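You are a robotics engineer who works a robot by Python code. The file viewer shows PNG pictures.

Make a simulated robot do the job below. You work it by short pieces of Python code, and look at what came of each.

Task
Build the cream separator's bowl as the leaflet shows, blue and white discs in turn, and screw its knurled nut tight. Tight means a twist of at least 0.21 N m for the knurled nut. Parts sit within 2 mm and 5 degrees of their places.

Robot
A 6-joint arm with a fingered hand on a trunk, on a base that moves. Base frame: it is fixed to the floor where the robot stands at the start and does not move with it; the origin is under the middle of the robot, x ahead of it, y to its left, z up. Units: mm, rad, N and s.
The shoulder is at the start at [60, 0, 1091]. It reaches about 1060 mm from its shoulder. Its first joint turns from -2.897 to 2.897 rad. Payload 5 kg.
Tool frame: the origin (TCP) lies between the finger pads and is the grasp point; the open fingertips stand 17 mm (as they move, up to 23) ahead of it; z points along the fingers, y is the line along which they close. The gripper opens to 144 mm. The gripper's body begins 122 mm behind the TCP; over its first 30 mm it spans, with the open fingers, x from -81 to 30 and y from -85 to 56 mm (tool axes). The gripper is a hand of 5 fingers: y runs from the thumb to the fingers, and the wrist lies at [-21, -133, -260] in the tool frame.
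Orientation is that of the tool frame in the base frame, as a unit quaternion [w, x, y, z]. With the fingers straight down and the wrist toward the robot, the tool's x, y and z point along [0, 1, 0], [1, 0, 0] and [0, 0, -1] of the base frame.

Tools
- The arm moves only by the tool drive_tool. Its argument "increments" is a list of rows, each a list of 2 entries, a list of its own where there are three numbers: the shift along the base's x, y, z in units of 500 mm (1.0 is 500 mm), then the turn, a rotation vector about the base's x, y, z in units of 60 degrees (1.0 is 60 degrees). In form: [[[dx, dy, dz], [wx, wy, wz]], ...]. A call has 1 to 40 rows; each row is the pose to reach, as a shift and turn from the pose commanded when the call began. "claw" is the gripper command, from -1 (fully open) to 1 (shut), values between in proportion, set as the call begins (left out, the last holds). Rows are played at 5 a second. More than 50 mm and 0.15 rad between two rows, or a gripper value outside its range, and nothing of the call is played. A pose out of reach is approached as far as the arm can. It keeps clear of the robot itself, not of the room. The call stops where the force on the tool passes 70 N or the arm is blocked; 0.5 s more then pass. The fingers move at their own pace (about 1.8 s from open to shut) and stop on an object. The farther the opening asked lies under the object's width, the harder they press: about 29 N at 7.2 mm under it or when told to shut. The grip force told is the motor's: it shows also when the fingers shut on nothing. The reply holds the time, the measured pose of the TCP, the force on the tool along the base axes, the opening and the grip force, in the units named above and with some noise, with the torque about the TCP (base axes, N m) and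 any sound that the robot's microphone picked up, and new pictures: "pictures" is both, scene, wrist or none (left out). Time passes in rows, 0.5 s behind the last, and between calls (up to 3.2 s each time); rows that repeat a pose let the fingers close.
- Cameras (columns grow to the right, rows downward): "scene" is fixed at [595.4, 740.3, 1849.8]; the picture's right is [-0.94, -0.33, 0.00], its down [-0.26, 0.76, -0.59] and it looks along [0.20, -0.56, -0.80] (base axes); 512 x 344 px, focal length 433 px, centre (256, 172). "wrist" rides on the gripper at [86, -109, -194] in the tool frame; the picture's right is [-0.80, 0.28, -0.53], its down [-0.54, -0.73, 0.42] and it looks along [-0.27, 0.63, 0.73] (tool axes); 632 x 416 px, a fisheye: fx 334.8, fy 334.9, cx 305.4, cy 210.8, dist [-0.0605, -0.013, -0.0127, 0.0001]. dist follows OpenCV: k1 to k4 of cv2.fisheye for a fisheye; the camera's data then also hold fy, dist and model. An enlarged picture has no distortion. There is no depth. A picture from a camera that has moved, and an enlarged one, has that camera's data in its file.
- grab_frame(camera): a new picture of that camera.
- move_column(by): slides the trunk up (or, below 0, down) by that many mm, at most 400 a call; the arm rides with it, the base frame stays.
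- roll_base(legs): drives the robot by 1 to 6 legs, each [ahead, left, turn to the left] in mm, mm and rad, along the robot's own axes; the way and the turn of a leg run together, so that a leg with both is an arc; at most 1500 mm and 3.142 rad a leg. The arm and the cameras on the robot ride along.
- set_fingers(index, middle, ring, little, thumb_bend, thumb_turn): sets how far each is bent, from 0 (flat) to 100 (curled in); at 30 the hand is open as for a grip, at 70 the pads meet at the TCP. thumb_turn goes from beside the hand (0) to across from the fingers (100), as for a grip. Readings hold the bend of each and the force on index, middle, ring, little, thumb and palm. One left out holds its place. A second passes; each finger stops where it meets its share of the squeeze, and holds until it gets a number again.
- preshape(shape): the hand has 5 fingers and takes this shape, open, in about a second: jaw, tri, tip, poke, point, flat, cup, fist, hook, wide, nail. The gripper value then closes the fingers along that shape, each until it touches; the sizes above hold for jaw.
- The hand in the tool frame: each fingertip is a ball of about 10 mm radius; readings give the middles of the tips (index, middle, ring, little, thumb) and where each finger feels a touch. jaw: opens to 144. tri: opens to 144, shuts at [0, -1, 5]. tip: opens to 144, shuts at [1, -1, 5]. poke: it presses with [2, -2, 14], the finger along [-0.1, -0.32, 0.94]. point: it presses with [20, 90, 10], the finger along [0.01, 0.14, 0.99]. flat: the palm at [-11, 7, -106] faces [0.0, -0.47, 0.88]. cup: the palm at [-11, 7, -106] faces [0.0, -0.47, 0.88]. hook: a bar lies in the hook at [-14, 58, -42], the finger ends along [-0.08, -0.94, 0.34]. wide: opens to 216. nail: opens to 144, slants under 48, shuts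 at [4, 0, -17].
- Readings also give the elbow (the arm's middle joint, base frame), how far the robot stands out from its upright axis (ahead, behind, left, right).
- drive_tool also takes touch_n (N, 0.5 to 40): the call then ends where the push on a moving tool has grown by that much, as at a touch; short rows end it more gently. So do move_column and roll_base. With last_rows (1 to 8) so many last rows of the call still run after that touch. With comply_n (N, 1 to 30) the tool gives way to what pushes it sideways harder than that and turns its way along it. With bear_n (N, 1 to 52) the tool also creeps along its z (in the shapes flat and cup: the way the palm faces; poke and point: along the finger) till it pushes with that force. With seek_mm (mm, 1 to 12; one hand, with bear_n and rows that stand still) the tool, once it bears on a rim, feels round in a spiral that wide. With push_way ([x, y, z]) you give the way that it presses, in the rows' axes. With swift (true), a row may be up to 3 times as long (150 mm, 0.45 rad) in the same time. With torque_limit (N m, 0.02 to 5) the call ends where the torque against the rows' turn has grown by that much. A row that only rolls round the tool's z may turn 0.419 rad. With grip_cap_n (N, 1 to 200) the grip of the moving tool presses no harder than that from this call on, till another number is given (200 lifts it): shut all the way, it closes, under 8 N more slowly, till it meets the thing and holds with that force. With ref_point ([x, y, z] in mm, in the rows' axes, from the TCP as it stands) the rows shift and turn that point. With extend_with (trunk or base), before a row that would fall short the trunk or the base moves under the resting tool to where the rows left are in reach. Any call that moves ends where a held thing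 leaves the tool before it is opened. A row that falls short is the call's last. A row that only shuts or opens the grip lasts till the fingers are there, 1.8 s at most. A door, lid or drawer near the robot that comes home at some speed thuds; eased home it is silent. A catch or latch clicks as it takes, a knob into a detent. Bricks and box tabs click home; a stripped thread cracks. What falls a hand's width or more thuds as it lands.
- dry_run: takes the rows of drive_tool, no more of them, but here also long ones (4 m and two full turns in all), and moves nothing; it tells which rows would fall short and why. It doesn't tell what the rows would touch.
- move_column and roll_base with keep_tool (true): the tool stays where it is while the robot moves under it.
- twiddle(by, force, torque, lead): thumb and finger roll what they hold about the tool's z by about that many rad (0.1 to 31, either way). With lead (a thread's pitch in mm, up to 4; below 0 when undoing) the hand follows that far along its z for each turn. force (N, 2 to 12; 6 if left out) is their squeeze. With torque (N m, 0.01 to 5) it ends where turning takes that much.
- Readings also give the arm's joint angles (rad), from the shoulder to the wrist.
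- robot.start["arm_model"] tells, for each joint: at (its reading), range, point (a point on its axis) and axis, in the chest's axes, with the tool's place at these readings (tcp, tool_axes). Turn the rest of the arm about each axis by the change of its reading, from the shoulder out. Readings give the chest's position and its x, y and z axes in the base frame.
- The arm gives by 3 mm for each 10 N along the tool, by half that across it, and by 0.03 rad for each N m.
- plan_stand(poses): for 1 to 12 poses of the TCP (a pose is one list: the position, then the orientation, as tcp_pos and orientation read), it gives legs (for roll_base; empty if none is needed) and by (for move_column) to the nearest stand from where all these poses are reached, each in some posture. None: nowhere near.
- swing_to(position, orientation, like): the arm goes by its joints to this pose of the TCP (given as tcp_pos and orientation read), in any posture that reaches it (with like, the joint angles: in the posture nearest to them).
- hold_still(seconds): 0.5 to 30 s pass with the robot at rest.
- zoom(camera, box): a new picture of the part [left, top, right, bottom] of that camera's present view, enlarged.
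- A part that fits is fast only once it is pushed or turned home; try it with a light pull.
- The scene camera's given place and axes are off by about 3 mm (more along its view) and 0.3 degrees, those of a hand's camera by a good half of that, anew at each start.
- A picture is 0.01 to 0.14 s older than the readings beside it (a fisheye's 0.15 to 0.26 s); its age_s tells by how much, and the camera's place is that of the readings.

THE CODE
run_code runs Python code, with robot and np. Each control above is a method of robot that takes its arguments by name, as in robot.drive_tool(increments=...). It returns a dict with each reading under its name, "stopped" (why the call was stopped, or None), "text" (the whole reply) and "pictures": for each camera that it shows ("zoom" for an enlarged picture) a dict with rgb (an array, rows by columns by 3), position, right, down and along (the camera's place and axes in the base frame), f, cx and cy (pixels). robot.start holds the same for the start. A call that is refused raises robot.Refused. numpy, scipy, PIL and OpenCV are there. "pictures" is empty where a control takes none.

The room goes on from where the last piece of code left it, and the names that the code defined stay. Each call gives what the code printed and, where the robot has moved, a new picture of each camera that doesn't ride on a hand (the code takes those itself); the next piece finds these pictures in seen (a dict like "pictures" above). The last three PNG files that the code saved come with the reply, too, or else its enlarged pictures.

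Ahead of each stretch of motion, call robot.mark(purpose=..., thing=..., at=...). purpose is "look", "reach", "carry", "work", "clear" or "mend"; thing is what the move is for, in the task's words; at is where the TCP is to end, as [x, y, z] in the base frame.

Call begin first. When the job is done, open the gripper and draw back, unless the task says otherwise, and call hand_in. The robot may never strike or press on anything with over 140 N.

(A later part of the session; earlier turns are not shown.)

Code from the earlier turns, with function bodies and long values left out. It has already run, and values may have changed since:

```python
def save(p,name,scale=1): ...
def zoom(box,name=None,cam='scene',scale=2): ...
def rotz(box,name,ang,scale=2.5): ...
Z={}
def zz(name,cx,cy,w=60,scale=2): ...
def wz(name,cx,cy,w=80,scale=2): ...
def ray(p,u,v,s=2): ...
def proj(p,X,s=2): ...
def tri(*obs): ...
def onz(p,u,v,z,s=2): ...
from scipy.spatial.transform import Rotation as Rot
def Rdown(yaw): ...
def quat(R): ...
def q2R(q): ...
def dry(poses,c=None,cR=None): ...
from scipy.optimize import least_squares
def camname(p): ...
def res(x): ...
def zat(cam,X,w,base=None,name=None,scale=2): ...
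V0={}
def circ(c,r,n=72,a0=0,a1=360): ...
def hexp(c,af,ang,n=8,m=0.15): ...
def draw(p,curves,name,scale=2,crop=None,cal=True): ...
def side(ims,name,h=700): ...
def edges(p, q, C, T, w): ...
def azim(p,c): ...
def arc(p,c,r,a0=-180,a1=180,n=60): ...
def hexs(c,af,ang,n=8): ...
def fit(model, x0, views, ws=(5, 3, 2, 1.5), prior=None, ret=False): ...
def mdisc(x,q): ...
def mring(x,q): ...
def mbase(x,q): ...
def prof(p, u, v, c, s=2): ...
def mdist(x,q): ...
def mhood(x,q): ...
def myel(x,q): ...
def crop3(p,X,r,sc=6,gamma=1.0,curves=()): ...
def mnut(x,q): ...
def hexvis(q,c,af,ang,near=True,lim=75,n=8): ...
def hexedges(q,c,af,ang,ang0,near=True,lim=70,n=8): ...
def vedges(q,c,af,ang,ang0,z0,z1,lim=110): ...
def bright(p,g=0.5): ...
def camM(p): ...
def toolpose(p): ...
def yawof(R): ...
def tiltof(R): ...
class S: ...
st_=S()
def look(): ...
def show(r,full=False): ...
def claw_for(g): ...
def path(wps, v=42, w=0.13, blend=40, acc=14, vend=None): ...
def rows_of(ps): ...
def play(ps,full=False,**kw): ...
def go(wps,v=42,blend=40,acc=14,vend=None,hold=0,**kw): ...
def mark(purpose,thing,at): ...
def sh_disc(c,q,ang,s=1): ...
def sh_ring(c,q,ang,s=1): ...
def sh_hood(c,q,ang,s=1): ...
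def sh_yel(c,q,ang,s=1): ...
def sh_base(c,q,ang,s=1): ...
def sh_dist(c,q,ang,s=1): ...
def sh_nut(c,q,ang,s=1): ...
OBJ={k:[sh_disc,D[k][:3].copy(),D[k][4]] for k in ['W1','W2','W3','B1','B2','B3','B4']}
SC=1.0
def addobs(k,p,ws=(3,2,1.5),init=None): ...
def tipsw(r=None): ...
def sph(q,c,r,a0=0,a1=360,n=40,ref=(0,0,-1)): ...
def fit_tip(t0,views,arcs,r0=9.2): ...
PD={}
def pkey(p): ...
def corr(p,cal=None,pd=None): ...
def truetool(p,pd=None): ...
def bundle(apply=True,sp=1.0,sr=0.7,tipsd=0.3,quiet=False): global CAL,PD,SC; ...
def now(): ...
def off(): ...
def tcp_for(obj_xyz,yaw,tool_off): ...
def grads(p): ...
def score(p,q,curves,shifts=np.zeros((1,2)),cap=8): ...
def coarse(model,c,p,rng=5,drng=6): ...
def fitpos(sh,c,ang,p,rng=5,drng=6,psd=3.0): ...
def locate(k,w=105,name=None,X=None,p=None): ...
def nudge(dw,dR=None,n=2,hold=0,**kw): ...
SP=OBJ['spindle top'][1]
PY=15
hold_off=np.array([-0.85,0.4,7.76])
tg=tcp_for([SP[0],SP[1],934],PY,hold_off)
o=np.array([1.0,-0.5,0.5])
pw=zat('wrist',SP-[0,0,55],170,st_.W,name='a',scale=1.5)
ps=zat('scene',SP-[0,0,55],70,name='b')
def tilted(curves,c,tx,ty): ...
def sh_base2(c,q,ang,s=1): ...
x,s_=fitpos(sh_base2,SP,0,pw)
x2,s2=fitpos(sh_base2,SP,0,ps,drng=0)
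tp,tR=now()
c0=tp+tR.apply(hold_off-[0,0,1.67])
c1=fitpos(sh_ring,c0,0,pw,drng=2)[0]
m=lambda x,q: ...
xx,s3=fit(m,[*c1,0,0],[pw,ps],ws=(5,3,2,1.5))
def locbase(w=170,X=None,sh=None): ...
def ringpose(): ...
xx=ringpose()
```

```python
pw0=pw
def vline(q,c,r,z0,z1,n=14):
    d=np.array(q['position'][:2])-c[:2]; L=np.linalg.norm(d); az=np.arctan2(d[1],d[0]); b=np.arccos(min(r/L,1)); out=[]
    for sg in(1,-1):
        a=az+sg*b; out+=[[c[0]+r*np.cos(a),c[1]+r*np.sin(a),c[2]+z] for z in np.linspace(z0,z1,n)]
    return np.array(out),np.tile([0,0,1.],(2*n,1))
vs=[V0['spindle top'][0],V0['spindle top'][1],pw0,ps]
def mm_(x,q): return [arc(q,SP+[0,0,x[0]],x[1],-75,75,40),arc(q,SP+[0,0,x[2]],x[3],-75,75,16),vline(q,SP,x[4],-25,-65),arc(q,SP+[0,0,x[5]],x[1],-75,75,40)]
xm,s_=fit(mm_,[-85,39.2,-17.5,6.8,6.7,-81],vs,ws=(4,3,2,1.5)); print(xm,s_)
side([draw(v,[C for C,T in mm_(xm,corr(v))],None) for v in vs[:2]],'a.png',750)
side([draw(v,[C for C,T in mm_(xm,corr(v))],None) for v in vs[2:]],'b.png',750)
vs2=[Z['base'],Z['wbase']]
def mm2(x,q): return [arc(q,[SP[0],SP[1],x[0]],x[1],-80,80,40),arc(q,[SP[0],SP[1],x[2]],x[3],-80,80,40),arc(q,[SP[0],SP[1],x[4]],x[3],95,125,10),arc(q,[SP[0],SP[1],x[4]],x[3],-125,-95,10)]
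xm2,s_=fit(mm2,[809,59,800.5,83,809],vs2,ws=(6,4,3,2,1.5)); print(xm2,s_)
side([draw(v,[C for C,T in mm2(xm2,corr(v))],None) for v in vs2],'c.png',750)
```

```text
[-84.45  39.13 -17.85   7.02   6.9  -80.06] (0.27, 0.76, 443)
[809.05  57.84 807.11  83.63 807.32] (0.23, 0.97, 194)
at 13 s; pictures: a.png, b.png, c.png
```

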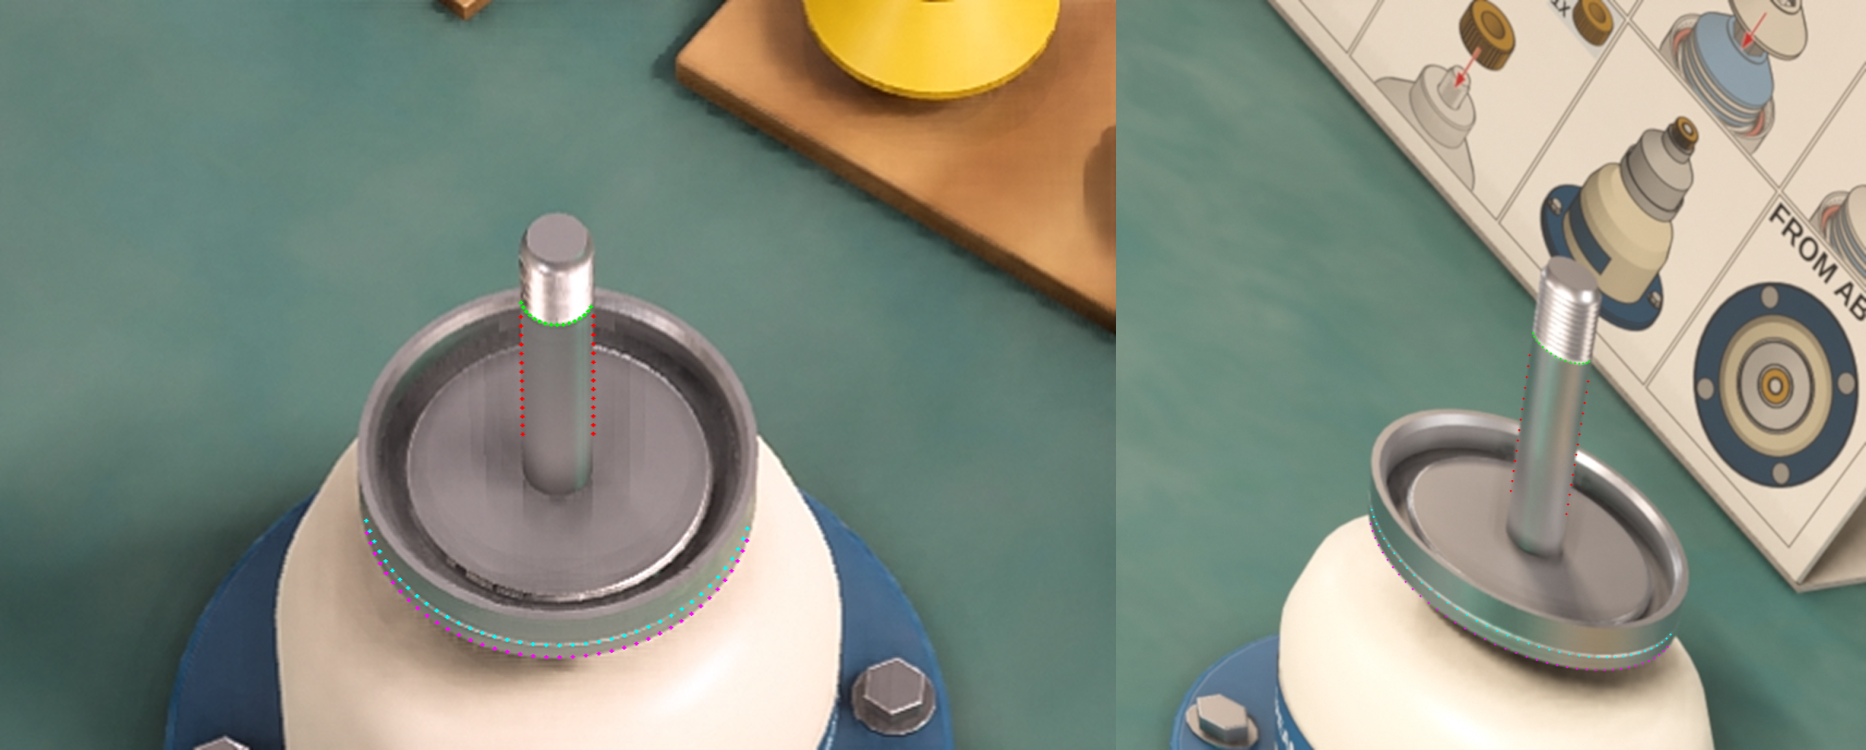

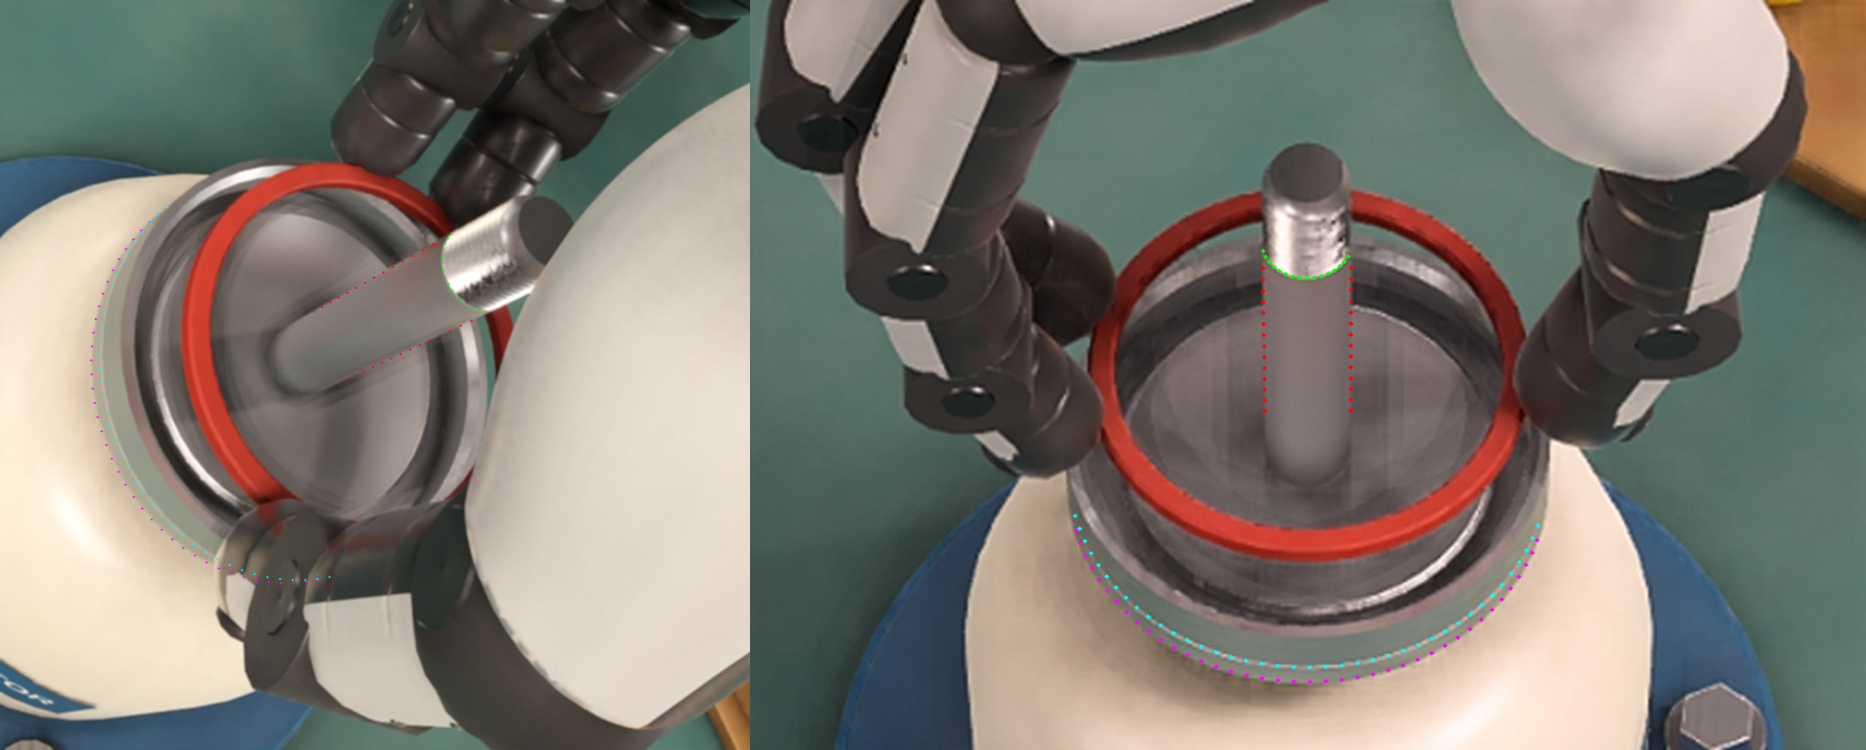

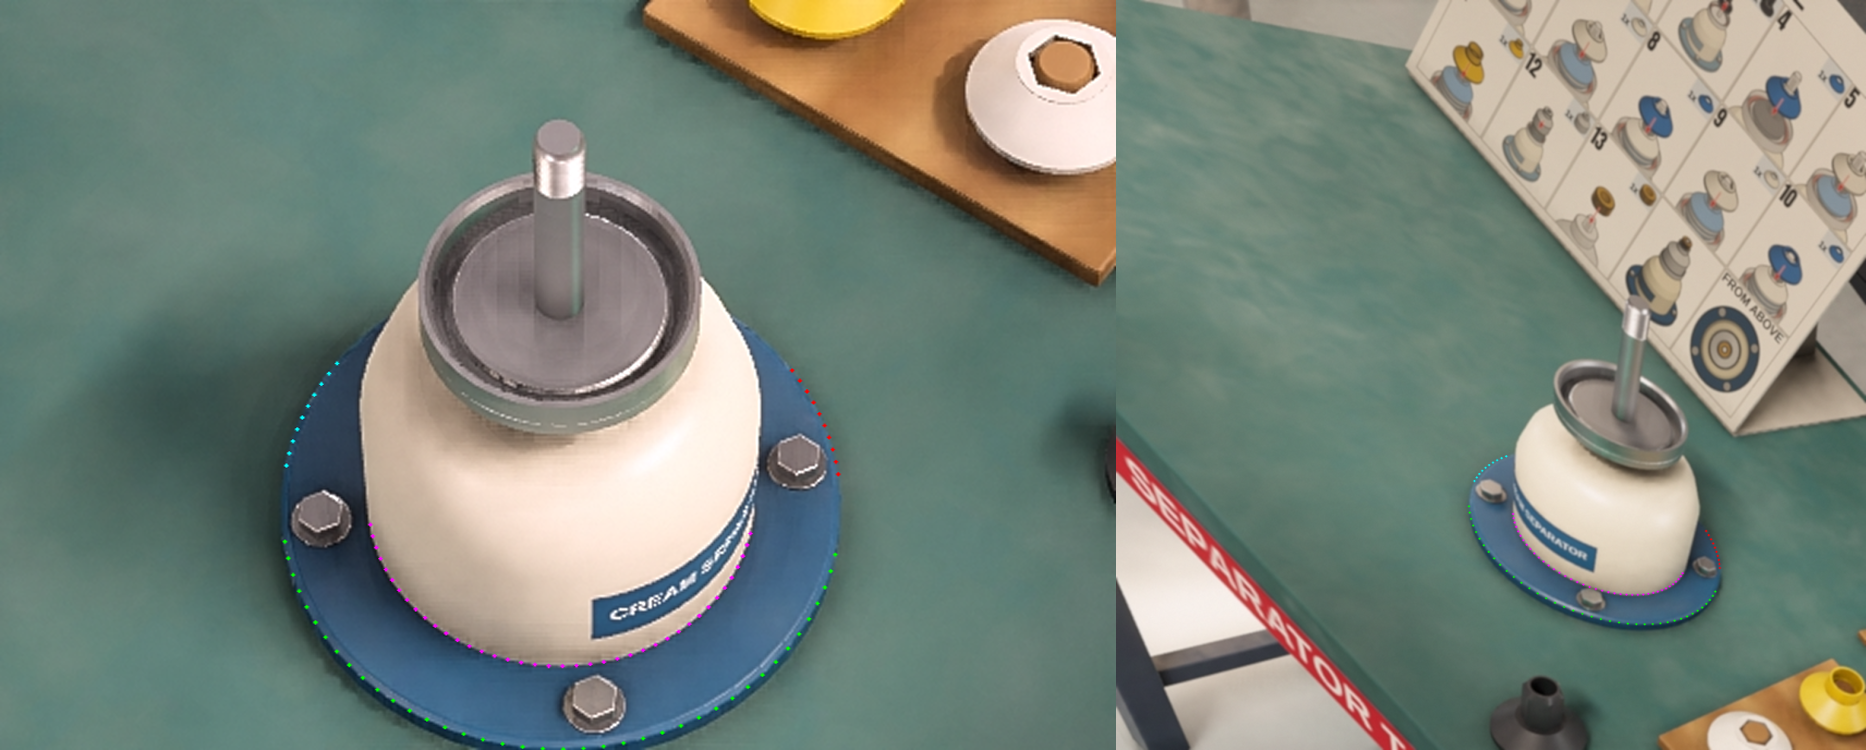

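```python
def sh_base3(c,q,ang,s=1,top=True,shank=(-25,-65),thread=True):
    o=[arc(q,c+[0,0,-84.45],39.13,-75,75,40),arc(q,c+[0,0,-69.95],39.2,-75,75,16),arc(q,c+[0,0,809.05-991.28],57.84,-60,60,30)]
    if top: o.append(arc(q,c,5.7,n=24))
    if thread: o.append(arc(q,c+[0,0,-17.85],7.02,-75,75,16))
    if shank: o.append(vline(q,c,6.9,*shank,n=10))
    return o
def locbase(w=170,X=None,sh=None,rng=4,drng=3):
    now(); p=zat('wrist',SP-[0,0,55] if X is None else X,w,st_.W)
    x,s_=fitpos(sh or sh_base3,SP,0,p,rng,drng); PD[pkey(p)][:3]-=x-SP; now(); print('base in wrist',x-SP,s_,'delta',st_.delta); return p
PD[pkey(st_.W)][:3]=PD[pkey(pw0)][:3]
def ringpose():
    pw=locbase(); ps=zat('scene',SP-[0,0,55],70)
    tp,tR=now(); c0=tp+tR.apply([-0.89,-0.19,5.97]); c1=fitpos(sh_ring,c0,0,pw,drng=0)[0]
    xx,s3=fit(m,[*c1,0,0],[pw,ps],ws=(4,3,2,1.5)); print('ring',xx,s3,'rel',xx[:3]-SP, 'in tool',tR.inv().apply(xx[:3]-tp),'off',off())
    side([draw(v,[C for C,T in m(xx,corr(v))+sh_base3(SP,corr(v),0,SC)],None) for v in (pw,ps)],'a.png',700); return xx
xx=ringpose()
print(fitpos(sh_base3,SP,0,pw0,4,3)[0]-SP)
```

```text
base in wrist [ 0.35 -0.55  0.83] (0.25, 0.85, 99) delta [ 0.49 -3.46 -1.21]
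ring [806.12 158.04 930.46   0.34   0.01] (0.36, 0.84, 131) rel [ -0.19   0.1  -60.81] in tool [-0.91  0.43  7.26] off [ 1.73 -3.96 -1.24]
[ 0.25  0.02 -0.15]
at 13 s; pictures: a.png
```

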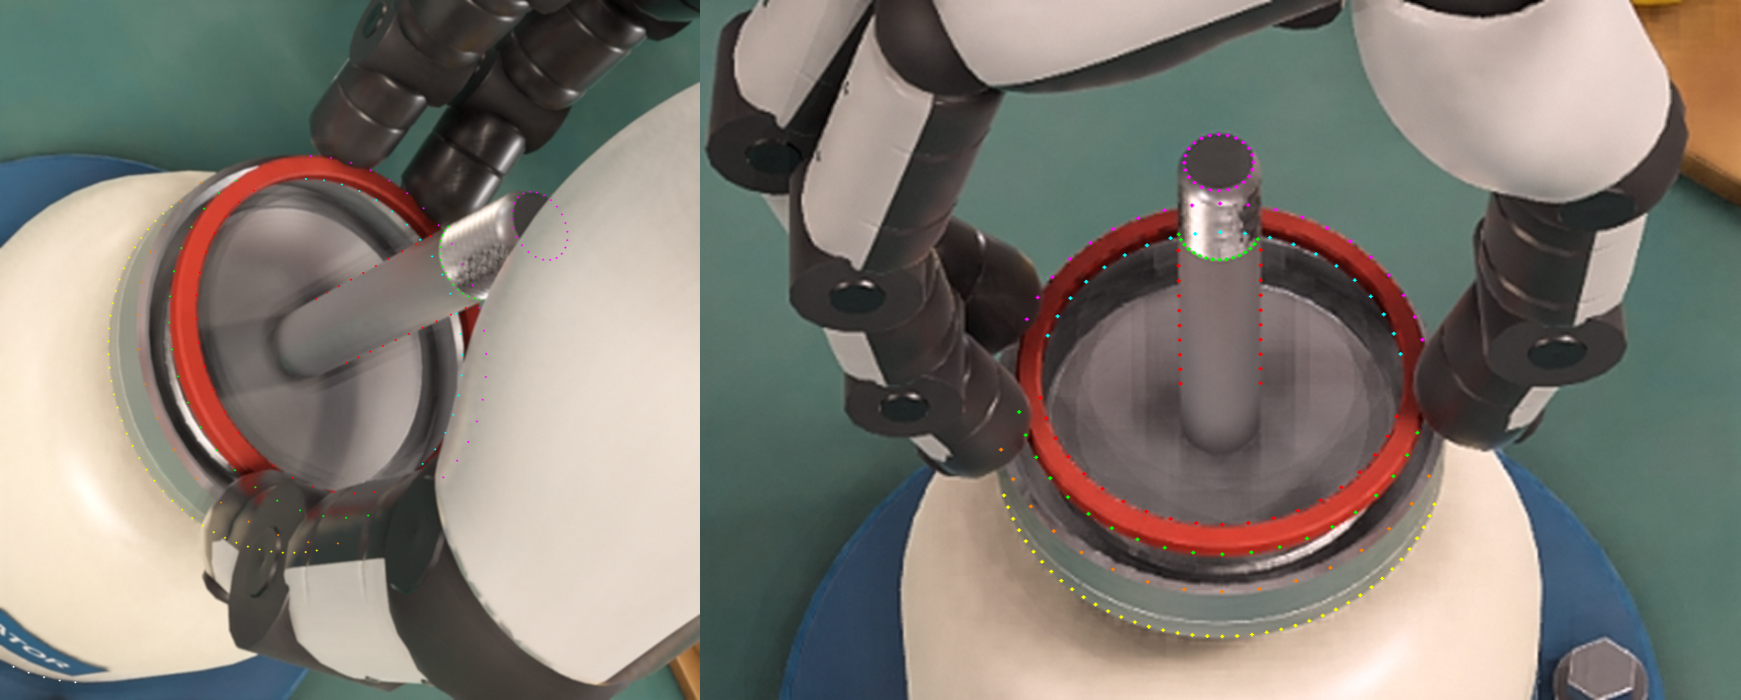

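```python
mark('clear','red sealing ring',now()[0])
r=nudge([0,0,0],n=1,claw=claw_for(82))
pw=locbase(); ps=zat('scene',SP-[0,0,65],60)
c0=np.array([SP[0],SP[1],915])
xx,s3=fit(lambda x,q:tilted([arc(q,x[:3],35.23,100,260,30),arc(q,x[:3],31.47,-80,80,30)],x[:3],x[3],x[4]),[*c0,0,0],[pw,ps],ws=(6,4,3,2,1.5)); print(xx,s3,xx[:3]-SP)
side([draw(v,[],None) for v in (pw,ps)],'a.png',800)
```

```text
t 14.3 stopped: None | F [-1.1, -0.1, 0.3] T [-0.01, -0.01, 0.03] gap 81.4 grip 0.0 ff [0.0, 0.0, 0.0, 0.0, 0.1, 0.1]
   ['mean force: [0.24, 0.19, -0.12]', "joints allow a turn about the tool's z of: [0.0, -1.222]"]
   tips [[13.7, 50.8, 6.0], [-12.8, 50.9, 6.0], [-36.2, -8.3, -81.3], [-51.7, -10.3, -90.7], [-0.1, -51.9, 3.8]]
   pose [805.01 161.96 939.07] yaw 15.18 tilt [-0.08  0.  ] cmd [803.74 162.79 938.96] yaw 15.00
base in wrist [ 0.01 -0.48  0.14] (0.26, 0.79, 102) delta [ 0.48 -2.98 -1.36]
[806.36 157.9  915.26   0.09   0.54] (0.27, 0.91, 113) [  0.05  -0.04 -76.02]
at 14 s; pictures: scene, a.png
```

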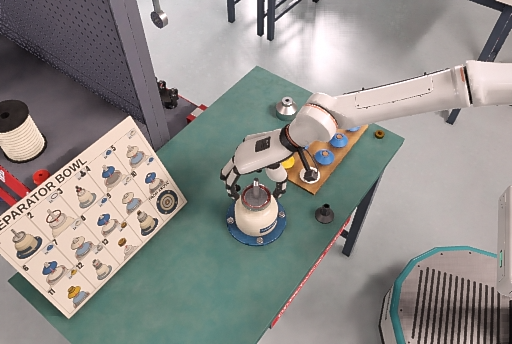

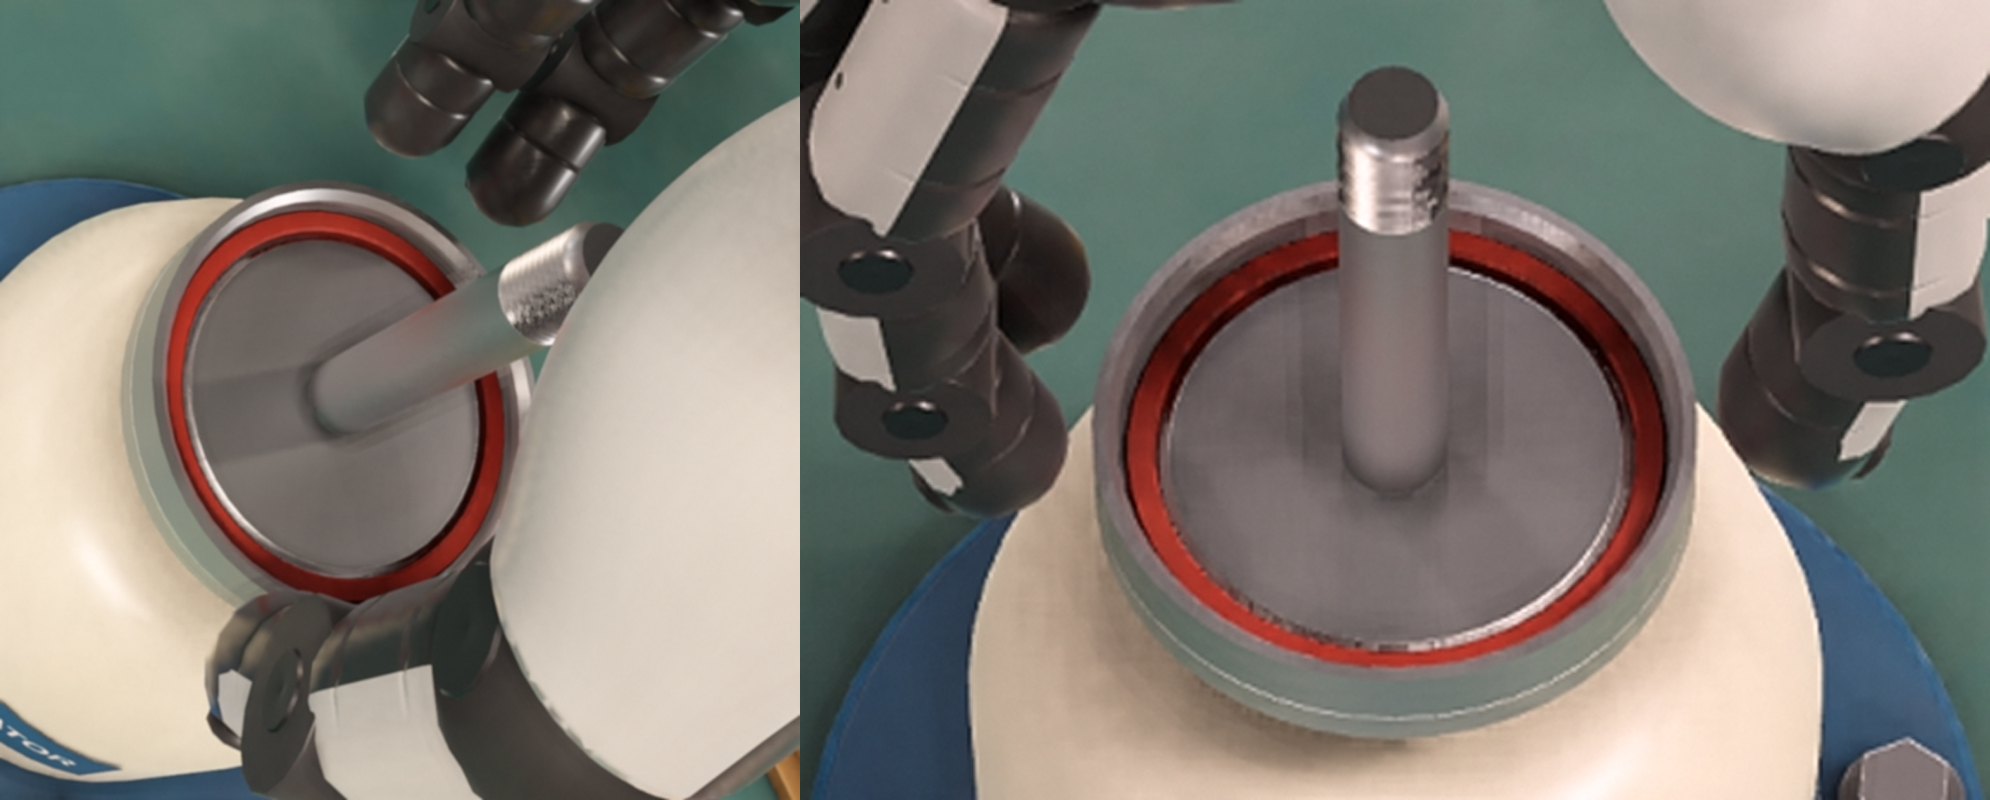

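```python
for k in OBJ: print(k,OBJ[k][1],OBJ[k][2])
DT=OBJ['dist top'][1]; TZ=DT[2]-49.9
GY=21.8
tg=tcp_for([DT[0],DT[1],TZ+36],GY,[-0.3,1.3,4.8]); o=np.array([1.3,-2,0])
print(tg)
r=go([(st_.cmd+[0,0,50],Rdown(PY))],v=35,vend=35,pictures='none') if False else None
mark('reach','black distributor',tg)
r=go([(np.array([st_.cmd[0],st_.cmd[1],1040]),Rdown(PY)),((700,115,1020),Rdown(19)),((tg[0]-o[0],tg[1]-o[1],930),Rdown(GY)),(tg-o,Rdown(GY))],blend=30,vend=9,claw=claw_for(48))
st_.delta=np.array([0.3,-1.5,-0.5])
def sh_dist2(c,q,ang,s=1): return [arc(q,c,7.18,n=24),arc(q,c,8.5,n=24),arc(q,c-[0,0,44.6],26.93,-130,130,50),arc(q,c-[0,0,49.9],26.93,-80,80,30)]
OBJ['dist top'][0]=sh_dist2
d,p=locate('dist top',130,name='a.png',X=DT-[0,0,25])
print('top in tool',now()[1].inv().apply(DT+d-now()[0]))
zat('scene',DT-[0,0,20],60,name='b');
```

```text
W1 [702.91 -23.9  839.46] -0.042712740486154414
W2 [ 739.6  -210.7   839.47] 8.018724474737795
W3 [ 714.98 -291.    839.5 ] 33.249527012492436
B1 [ 678.29 -104.1   839.5 ] 24.42371419131198
B2 [ 764.22 -130.52  839.47] -16.552398022243413
B3 [ 653.68 -184.22  839.44] 16.82922502937755
B4 [ 629.05 -264.5   839.47] -8.887312963590427
ring c [900.67 -79.58 819.98] 0
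hood top [ 846.81 -262.47  862.23] 0
yel top [788.8  -50.42 850.17] 42.8
spindle top [806.31 157.94 991.28] 0
dist top [629.65  82.98 850.08] 51.8
nut [ 535.36 -266.2   812.89] 0
[628.33  82.77 840.98]
t 17.5 stopped: None | F [0.5, 0.6, -0.1] T [0.01, -0.01, 0.01] gap 48.0 grip 0.1 ff [0.0, 0.6, 0.1, 0.0, 0.1, 0.0]
   ['touch: [-, [-10.8, 25.0, 5.7], -, -, -]', "joints allow a turn about the tool's z of: [1.745, -1.92]"]
   tips [[12.2, 34.0, 6.3], [-13.1, 33.8, 6.2], [-34.9, -10.2, -78.7], [-51.9, -11.3, -86.7], [-0.4, -35.2, 4.1]]
   pose [626.87  85.37 840.65] yaw 21.63 tilt [-0.08  0.13] cmd [627.03  84.77 840.98] yaw 21.80
locate dist top [7.89 0.14 0.87] (0.24, 0.67, 27)
top in tool [ -4.53   9.33 -10.83]
at 18 s; pictures: scene, a.png, b.png
```

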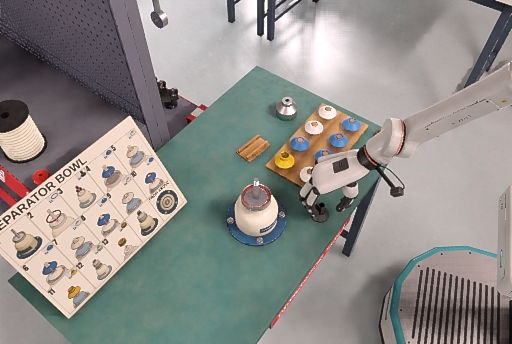

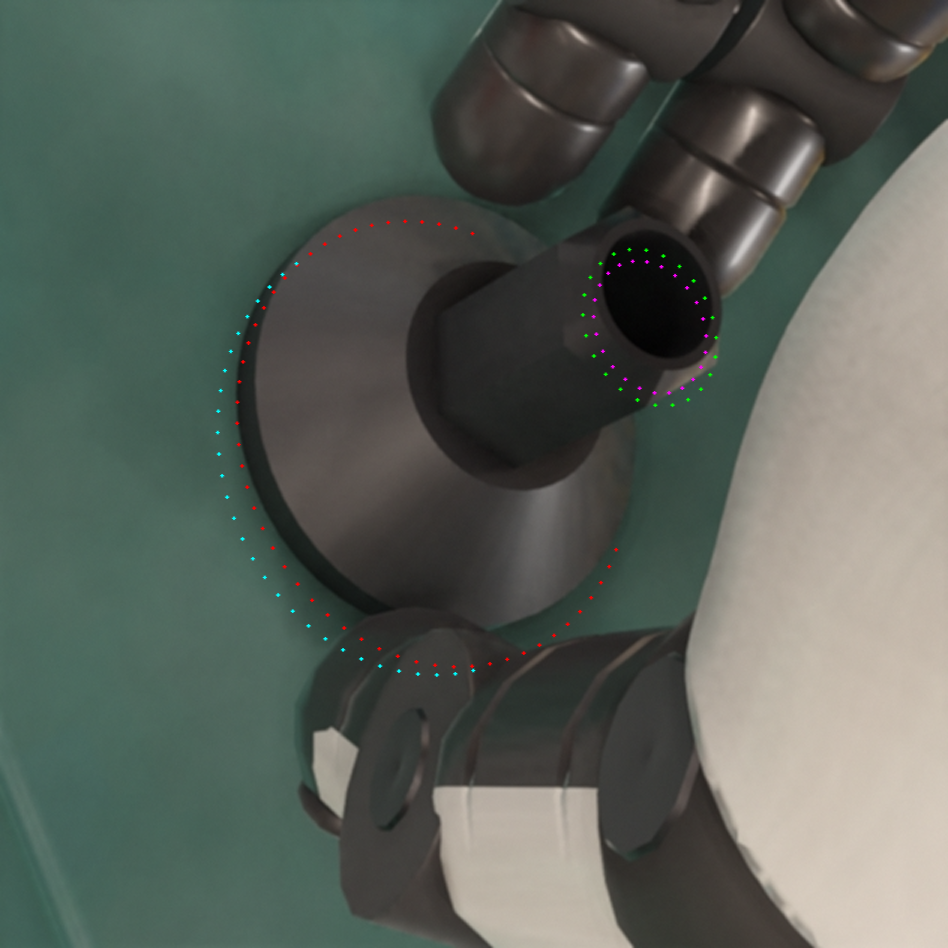

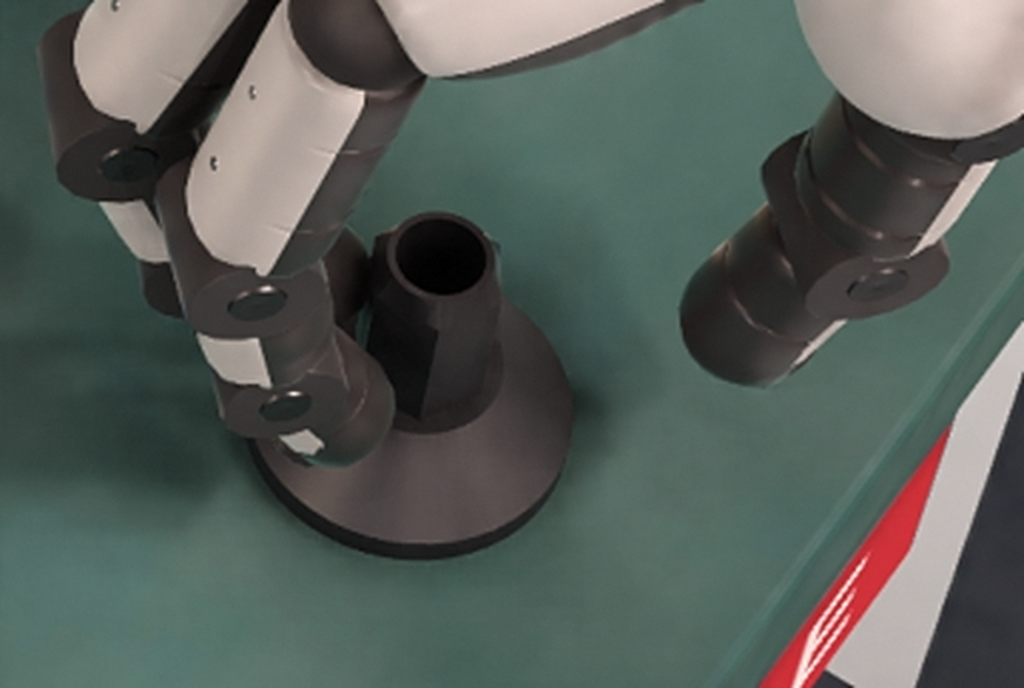

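```python
print(st_.last['text'])
look(); now()
pw=zat('wrist',DT-[0,0,25],130,st_.W); ps=zat('scene',DT-[0,0,20],60)
c1=fitpos(sh_dist2,DT+[14,0,0],0,ps,8,0)[0]; print('scene',c1,onz(corr(ps),*proj(corr(ps),c1)[0],DT[2])-DT)
c1=onz(corr(ps),*proj(corr(ps),c1)[0],DT[2])
c2=fitpos(sh_dist2,c1,0,pw,6,3); print('wrist',c2,c2[0]-c1)
md=lambda x,q:tilted(sh_dist2(x[:3],q,0,SC),x[:3],x[3],x[4])
for v,c in((ps,c1),(pw,c2[0])): print(fit(md,[*c,0,0],[v],ws=(4,3,2),prior=lambda x:(x[:3]-c)/1))
side([draw(pw,[C for C,T in sh_dist2(c2[0],corr(pw),0)],None),draw(ps,[C for C,T in sh_dist2(c1,corr(ps),0)],None)],'a.png',800)
```

```text
time: 17.5
tcp_pos: [625.9, 84.9, 841.4]
orientation: [0.0, 0.561, 0.828, -0.001]
contact_force: [0.5, 0.6, -0.1]
torque: [0.01, -0.01, 0.01]
finger_gap: 48.0
grip_force: 0.1
shape: tri
bend: [57.0, 56.0, 95.0, 96.0, 56.0, 100.0]
finger forces: [0.0, 0.6, 0.1, 0.0, 0.1, 0.0]
fingertips: [[12.2, 34.0, 6.3], [-13.1, 33.8, 6.2], [-34.9, -10.2, -78.7], [-51.9, -11.3, -86.7], [-0.4, -35.2, 4.1]]
touch: [-, [-10.8, 25.0, 5.7], -, -, -]
joint angles: [-0.037, 0.382, 0.0, 2.105, 1.34, 0.237, -1.735]
elbow: [227.9, 7.1, 1403.3]
joints allow a turn about the tool's z of: [1.745, -1.92]
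trunk travel left (down, up): [-500.0, 90.0]
robot x, y, heading: [0.0, -3.2, -0.002]
stands out: [715.0, 319.0, 319.0, 319.0]
chest position: [2.6, 0.8, 1090.7]
chest axes: [[1.0, 0.0, -0.0011], [0.0, 1.0, -0.0005], [0.0011, 0.0005, 1.0]]
scene [643.75  83.23 849.25] [14.06  0.8   0.  ]
wrist (array([644.13,  84.15, 847.26]), (0.02, 0.96, 114)) [ 0.42  0.37 -2.82]
(array([643.71,  83.73, 850.01,  -0.09,  -0.03]), (0.02, 0.94, 114))
(array([644.05,  84.14, 847.32,   0.02,  -0.08]), (0.02, 0.94, 114))
at 18 s; pictures: a.png
```

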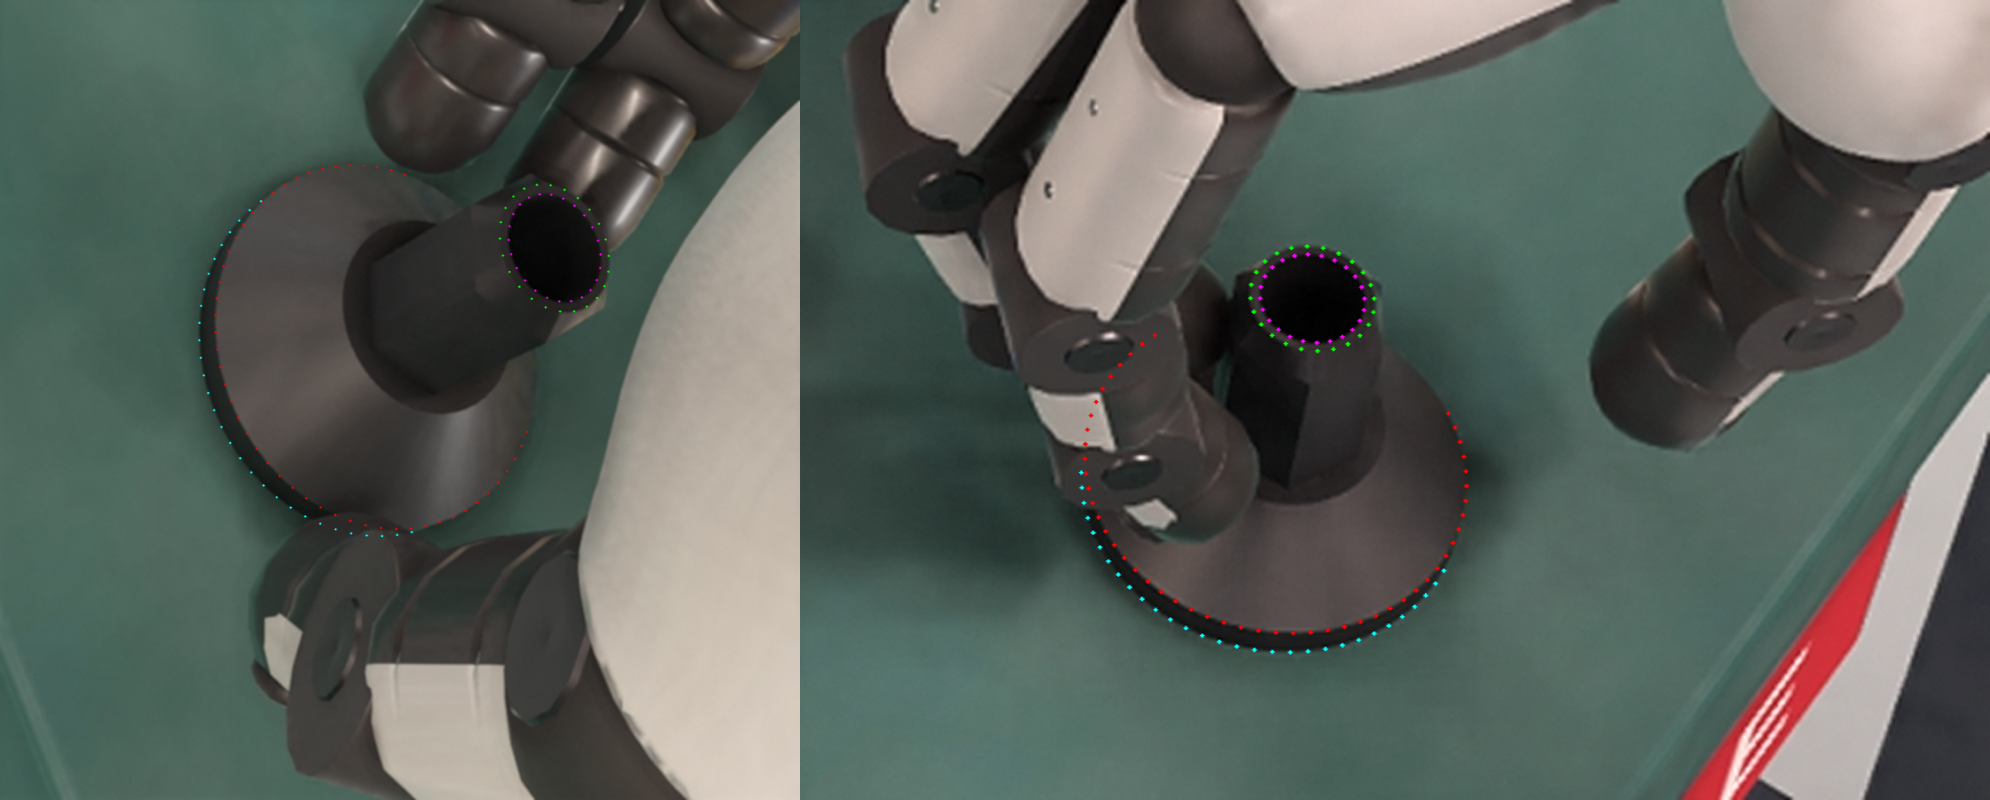

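```python
AM=robot.start['arm_model']; JI=[0,1,3,4,5,6]
Apt=np.array(AM['point'])[JI]; Aax=np.array(AM['axis'])[JI]; Aax/=np.linalg.norm(Aax,axis=1)[:,None]; Aat=np.array(AM['at'])[JI]
Atcp=np.array(AM['tcp']); AR=np.array(AM['tool_axes']).T; CH=np.array([1.,0,1090.5])
def fk(q,ch=None):
    R=np.eye(3); t=np.zeros(3)
    for i in range(6):
        Ri=Rot.from_rotvec(Aax[i]*(q[i]-Aat[i])).as_matrix(); t=t+R@(Apt[i]-Ri@Apt[i]); R=R@Ri
    return R@Atcp+t+(CH if ch is None else ch),Rot.from_matrix(R@AR)
def ik(p,R,q0,ch=None):
    def f(q):
        pp,RR=fk(q,ch); return np.r_[pp-p,300*(RR*R.inv()).as_rotvec(),0.05*(q-q0)]
    s=least_squares(f,q0,method='lm'); return s.x,np.linalg.norm(s.fun[:6])
def jq(r=None): return np.array((r or st_.last)['joint angles'])[JI]
print(fk(jq())[0],yawof(fk(jq())[1]))
def jpath(ps,q0=None,ch=None):
    q=jq() if q0 is None else q0; out=[q]
    for p,R in ps: q,e=ik(p,R,q,ch); out.append(q)
    return np.array(out)
# replay of the last path
sv_=(st_.cmd,st_.cmdR); st_.cmd,st_.cmdR=np.array([803.74,162.79,938.96]),Rdown(15)
ps_=path([(np.array([st_.cmd[0],st_.cmd[1],1040]),Rdown(PY)),((700,115,1020),Rdown(19)),((tg[0]-o[0],tg[1]-o[1],930),Rdown(GY)),(tg-o,Rdown(GY))],blend=30,vend=9)
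for q0 in ([-0.2,0.6,1.3,0,0.6,0],):
    qs=ik(st_.cmd,st_.cmdR,np.array(q0))[0]
    for (p,R),q in zip([(st_.cmd,0)]+ps_,jpath(ps_,qs)): print(p,q)
st_.cmd,st_.cmdR=sv_
```

```text
[626.17  85.34 842.64] 21.798585608533237
[803.74 162.79 938.96] [-0.17  0.65  1.39 -0.02  0.54 -0.32]
[803.74 162.79 948.34] [-0.17  0.64  1.38 -0.03  0.56 -0.32]
[803.74 162.79 971.14] [-0.17  0.62  1.36 -0.05  0.61 -0.32]
[ 803.74  162.79 1007.33] [-0.17  0.59  1.32 -0.08  0.69 -0.33]
[ 793.23  157.95 1033.77] [-0.17  0.53  1.33 -0.09  0.74 -0.36]
[ 761.    143.1  1031.76] [-0.14  0.44  1.48 -0.02  0.68 -0.42]
[ 725.03  126.53 1024.8 ] [-0.12  0.34  1.64  0.07  0.63 -0.52]
[ 693.28  112.32 1009.27] [-0.09  0.27  1.77  0.17  0.57 -0.62]
[668.02 101.75 980.56] [-0.07  0.24  1.89  0.3   0.48 -0.74]
[643.55  91.62 950.31] [-0.05  0.22  2.    0.47  0.41 -0.91]
[628.47  85.37 916.24] [-0.04  0.24  2.07  0.69  0.34 -1.12]
[627.03  84.77 884.93] [-0.03  0.3   2.09  0.92  0.29 -1.33]
[627.03  84.77 861.66] [-0.03  0.34  2.1   1.13  0.26 -1.53]
[627.03  84.77 847.01] [-0.03  0.38  2.1   1.28  0.24 -1.67]
[627.03  84.77 840.98] [-0.03  0.39  2.1   1.34  0.24 -1.74]
at 18 s; pictures: none, as the robot has not moved
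```

```python
DT=np.array([643.72,83.75,850.08]); OBJ['dist top'][1]=DT
PD[pkey(pw)][:3]-=c2[0]-DT; tp,tR=now(); print(st_.delta,tp,off())
def disthex(c,views,name=None,a0s=range(0,60,5),tilt=(0,0)):
    vb=[bright(v) for v in views]; rs=[]
    for a0 in a0s:
        mh=lambda x,q:tilted([hexedges(q,c-[0,0,31.75],19.95,x[0],a0),vedges(q,c,19.95,x[0],a0,c[2]-29,c[2]-7)],c,*tilt)
        x,s_=fit(mh,[a0],vb,ws=(3,2,1.5)); rs.append((round(s_[1]*s_[2]),round(float(x[0])%60,1),a0))
    rs.sort(reverse=True); print('hex',rs[:4]); a=rs[0][1]
    if name: side([crop3(v,c-[0,0,20],32,sc=3,curves=[hexp(c-[0,0,31.75],19.95,a),hexp(c-[0,0,5],19.95,a)]) for v in vb],name)
    return a
a=disthex(DT,[pw,ps],'a.png')
print(tR.inv().apply(DT-tp))
for dz in (0,-60,-100,-140):
    out=[]
    for nm,X,y in [('dist',DT-[0,0,9],20),('sp lo',[806,158,930],15),('sp hi',[806,158,1045],15)]+[(k,OBJ[k][1]-[0,0,11],(OBJ[k][2]-30+25)%60-25) for k in ['B1','W1','B2','W2','B3','W3','B4']]+[('hood',[847,-262,860],0),('nut',[535,-266,815],0)]:
        q,e=ik(np.array(X,float),Rdown(y),np.array([0,0.5,1.6,0,0.6,0]),CH+[0,0,dz]); out.append(f'{nm}:{q[3]:.1f},{q[4]:.2f},el{q[2]:.1f}'+('!' if e>1 else ''))
    print(dz,*out)
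```

```text
[-0.11 -1.9   2.32] [626.77  83.47 842.97] [-0.26 -1.3   1.99]
hex [(60, 45.7, 50), (60, 45.6, 45), (57, 45.6, 40), (33, 23.2, 20)]
[-6.   15.84 -7.15]
0 dist:1.3,0.22,el2.1 sp lo:0.0,0.52,el1.4 sp hi:-0.1,0.79,el1.3 B1:1.0,0.10,el2.0 W1:0.9,0.55,el1.8 B2:0.7,0.49,el1.5 W2:-0.3,0.20,el1.7 B3:1.1,0.10,el2.0 W3:0.7,0.55,el1.5 B4:0.8,0.76,el1.7 hood:0.3,0.70,el1.0 nut:1.3,0.47,el2.1
-60 dist:0.7,0.30,el2.0 sp lo:-0.1,0.66,el1.3 sp hi:-0.2,0.95,el1.1 B1:0.4,0.22,el1.9 W1:0.7,0.63,el1.8 B2:0.6,0.58,el1.5 W2:-0.2,0.32,el1.6 B3:0.4,0.21,el2.0 W3:0.6,0.63,el1.5 B4:0.7,0.84,el1.7 hood:0.2,0.81,el0.9 nut:1.0,0.51,el2.1
-100 dist:0.5,0.38,el2.0 sp lo:-0.1,0.75,el1.3 sp hi:-0.2,1.07,el1.0 B1:0.2,0.31,el1.9 W1:0.6,0.69,el1.7 B2:0.5,0.65,el1.5 W2:-0.2,0.41,el1.6 B3:0.2,0.31,el1.9 W3:0.5,0.70,el1.5 B4:0.6,0.90,el1.7 hood:0.1,0.89,el0.9 nut:0.8,0.57,el2.1
-140 dist:0.4,0.48,el2.0 sp lo:-0.1,0.86,el1.2 sp hi:-0.3,1.21,el0.9 B1:0.1,0.41,el1.9 W1:0.5,0.76,el1.7 B2:0.4,0.73,el1.5 W2:-0.2,0.50,el1.6 B3:0.1,0.41,el1.9 W3:0.4,0.77,el1.4 B4:0.5,0.97,el1.7 hood:0.1,0.99,el0.8 nut:0.7,0.64,el2.1
at 18 s; pictures: a.png
```

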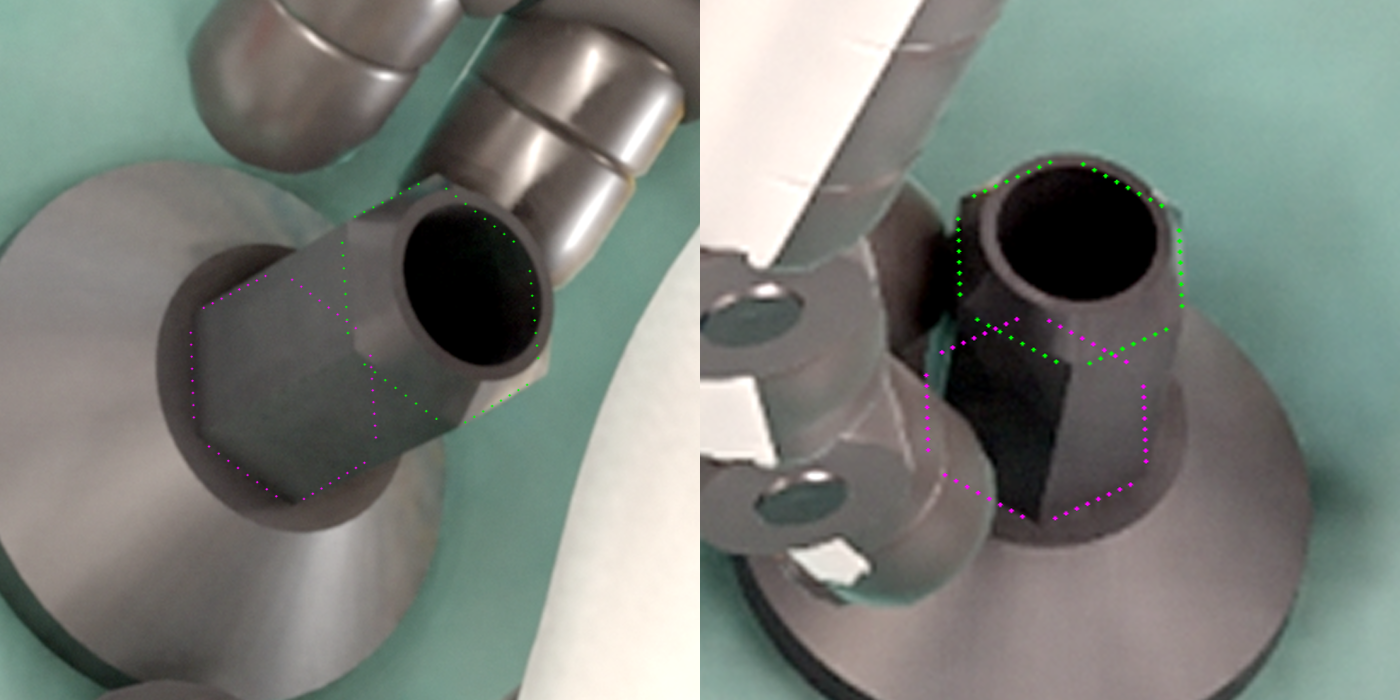

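```python
GY=15.6
tg=tcp_for([DT[0],DT[1],TZ+36],GY,[-0.3,1.3,5.0])
mark('mend','black distributor',tg)
r=go([(tg-off(),Rdown(GY))],v=8,acc=4)
d,p=locate('dist top',130,X=DT-[0,0,25]); it=now()[1].inv().apply(DT+d-now()[0]); print('top in tool',it)
dw=now()[1].apply([it[0]+0.3,it[1]-1.3,0]); print(dw)
if np.linalg.norm(dw)<3.5:
    mark('reach','black distributor',tg+dw)
    r=nudge(dw*0.8,n=1,hold=3,claw=1,grip_cap_n=12)
    pw=zat('wrist',DT-[0,0,25],130,st_.W); ps=zat('scene',DT-[0,0,20],60); side([pw['rgb'],ps['rgb']],'a.png')
```

```text
t 18.9 stopped: None | F [0.2, 0.4, 0.9] T [-0.03, 0.02, 0.02] gap 48.0 grip 0.1 ff [0.0, 0.0, 0.0, 0.0, 0.0, 0.1]
   ["joints allow a turn about the tool's z of: [0.0, -1.92]"]
   tips [[12.2, 34.0, 6.3], [-13.1, 33.8, 6.2], [-34.9, -10.2, -78.7], [-51.9, -11.3, -86.7], [-0.4, -35.2, 4.1]]
   pose [641.53  86.11 837.72] yaw 15.64 tilt [0.16 0.33] cmd [642.65  84.99 839.19] yaw 15.60
locate dist top [3.28 0.68 1.59] (0.01, 0.98, 101)
top in tool [ -1.25   5.37 -11.66]
[ 4.18  0.19 -0.02]
at 19 s; pictures: scene, 123_zoom.png
```

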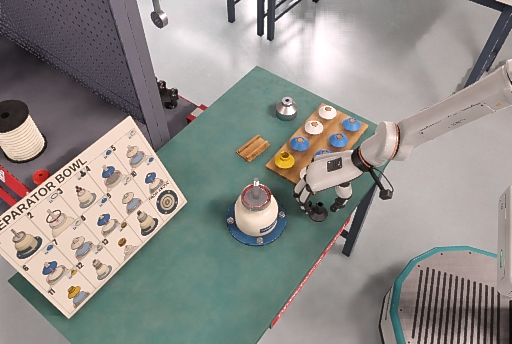

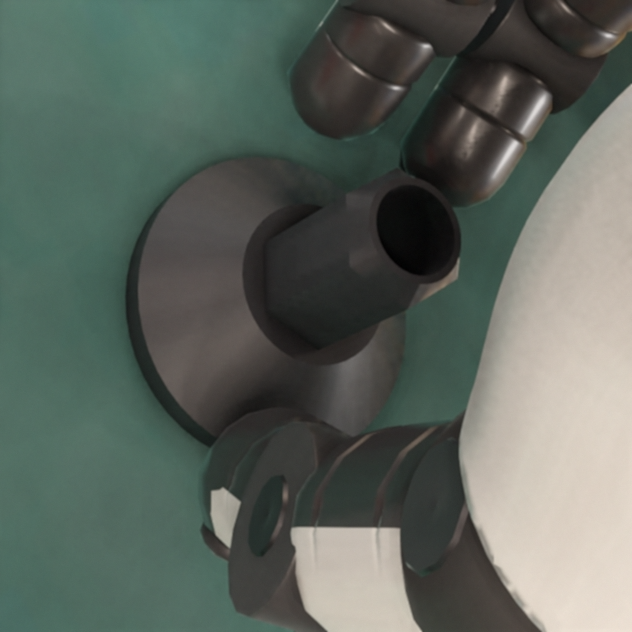

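```python
old=st_.pos.copy(); look(); print(old,st_.pos,st_.last['tcp_pos'],fk(jq(),np.array(st_.last['chest position']))[0],st_.last['joint angles'],st_.last['chest position'],st_.last['chest axes'])
d,p=locate('dist top',130,X=DT-[0,0,25]); it=now()[1].inv().apply(DT+d-now()[0]); print('top in tool',it)
ps=zat('scene',DT-[0,0,20],60); c1=fitpos(sh_dist2,DT,0,ps,4,0)[0]; print(onz(corr(ps),*proj(corr(ps),c1)[0],DT[2])-DT)
T=now()[0]-d+now()[1].apply(np.array(st_.last['fingertips']))
draw(ps,[sph(corr(ps),t,9.5)[0] for t in (T[0],T[1],T[4])],'a.png');
```

```text
[641.53  86.11 837.72] [641.53  86.11 837.72] [641.8, 85.5, 839.7] [642.06  85.33 840.46] [-0.061, 0.41, 0.0, 2.07, 1.307, 0.152, -1.55] [1.3, 0.4, 1091.6] [[1.0, 0.0, -0.0011], [0.0, 1.0, -0.0005], [0.0011, 0.0005, 1.0]]
locate dist top [3.28 0.67 1.59] (0.03, 0.98, 103)
top in tool [ -1.25   5.37 -11.66]
[ 4.4  -0.35  0.  ]
at 19 s; pictures: a.png
```

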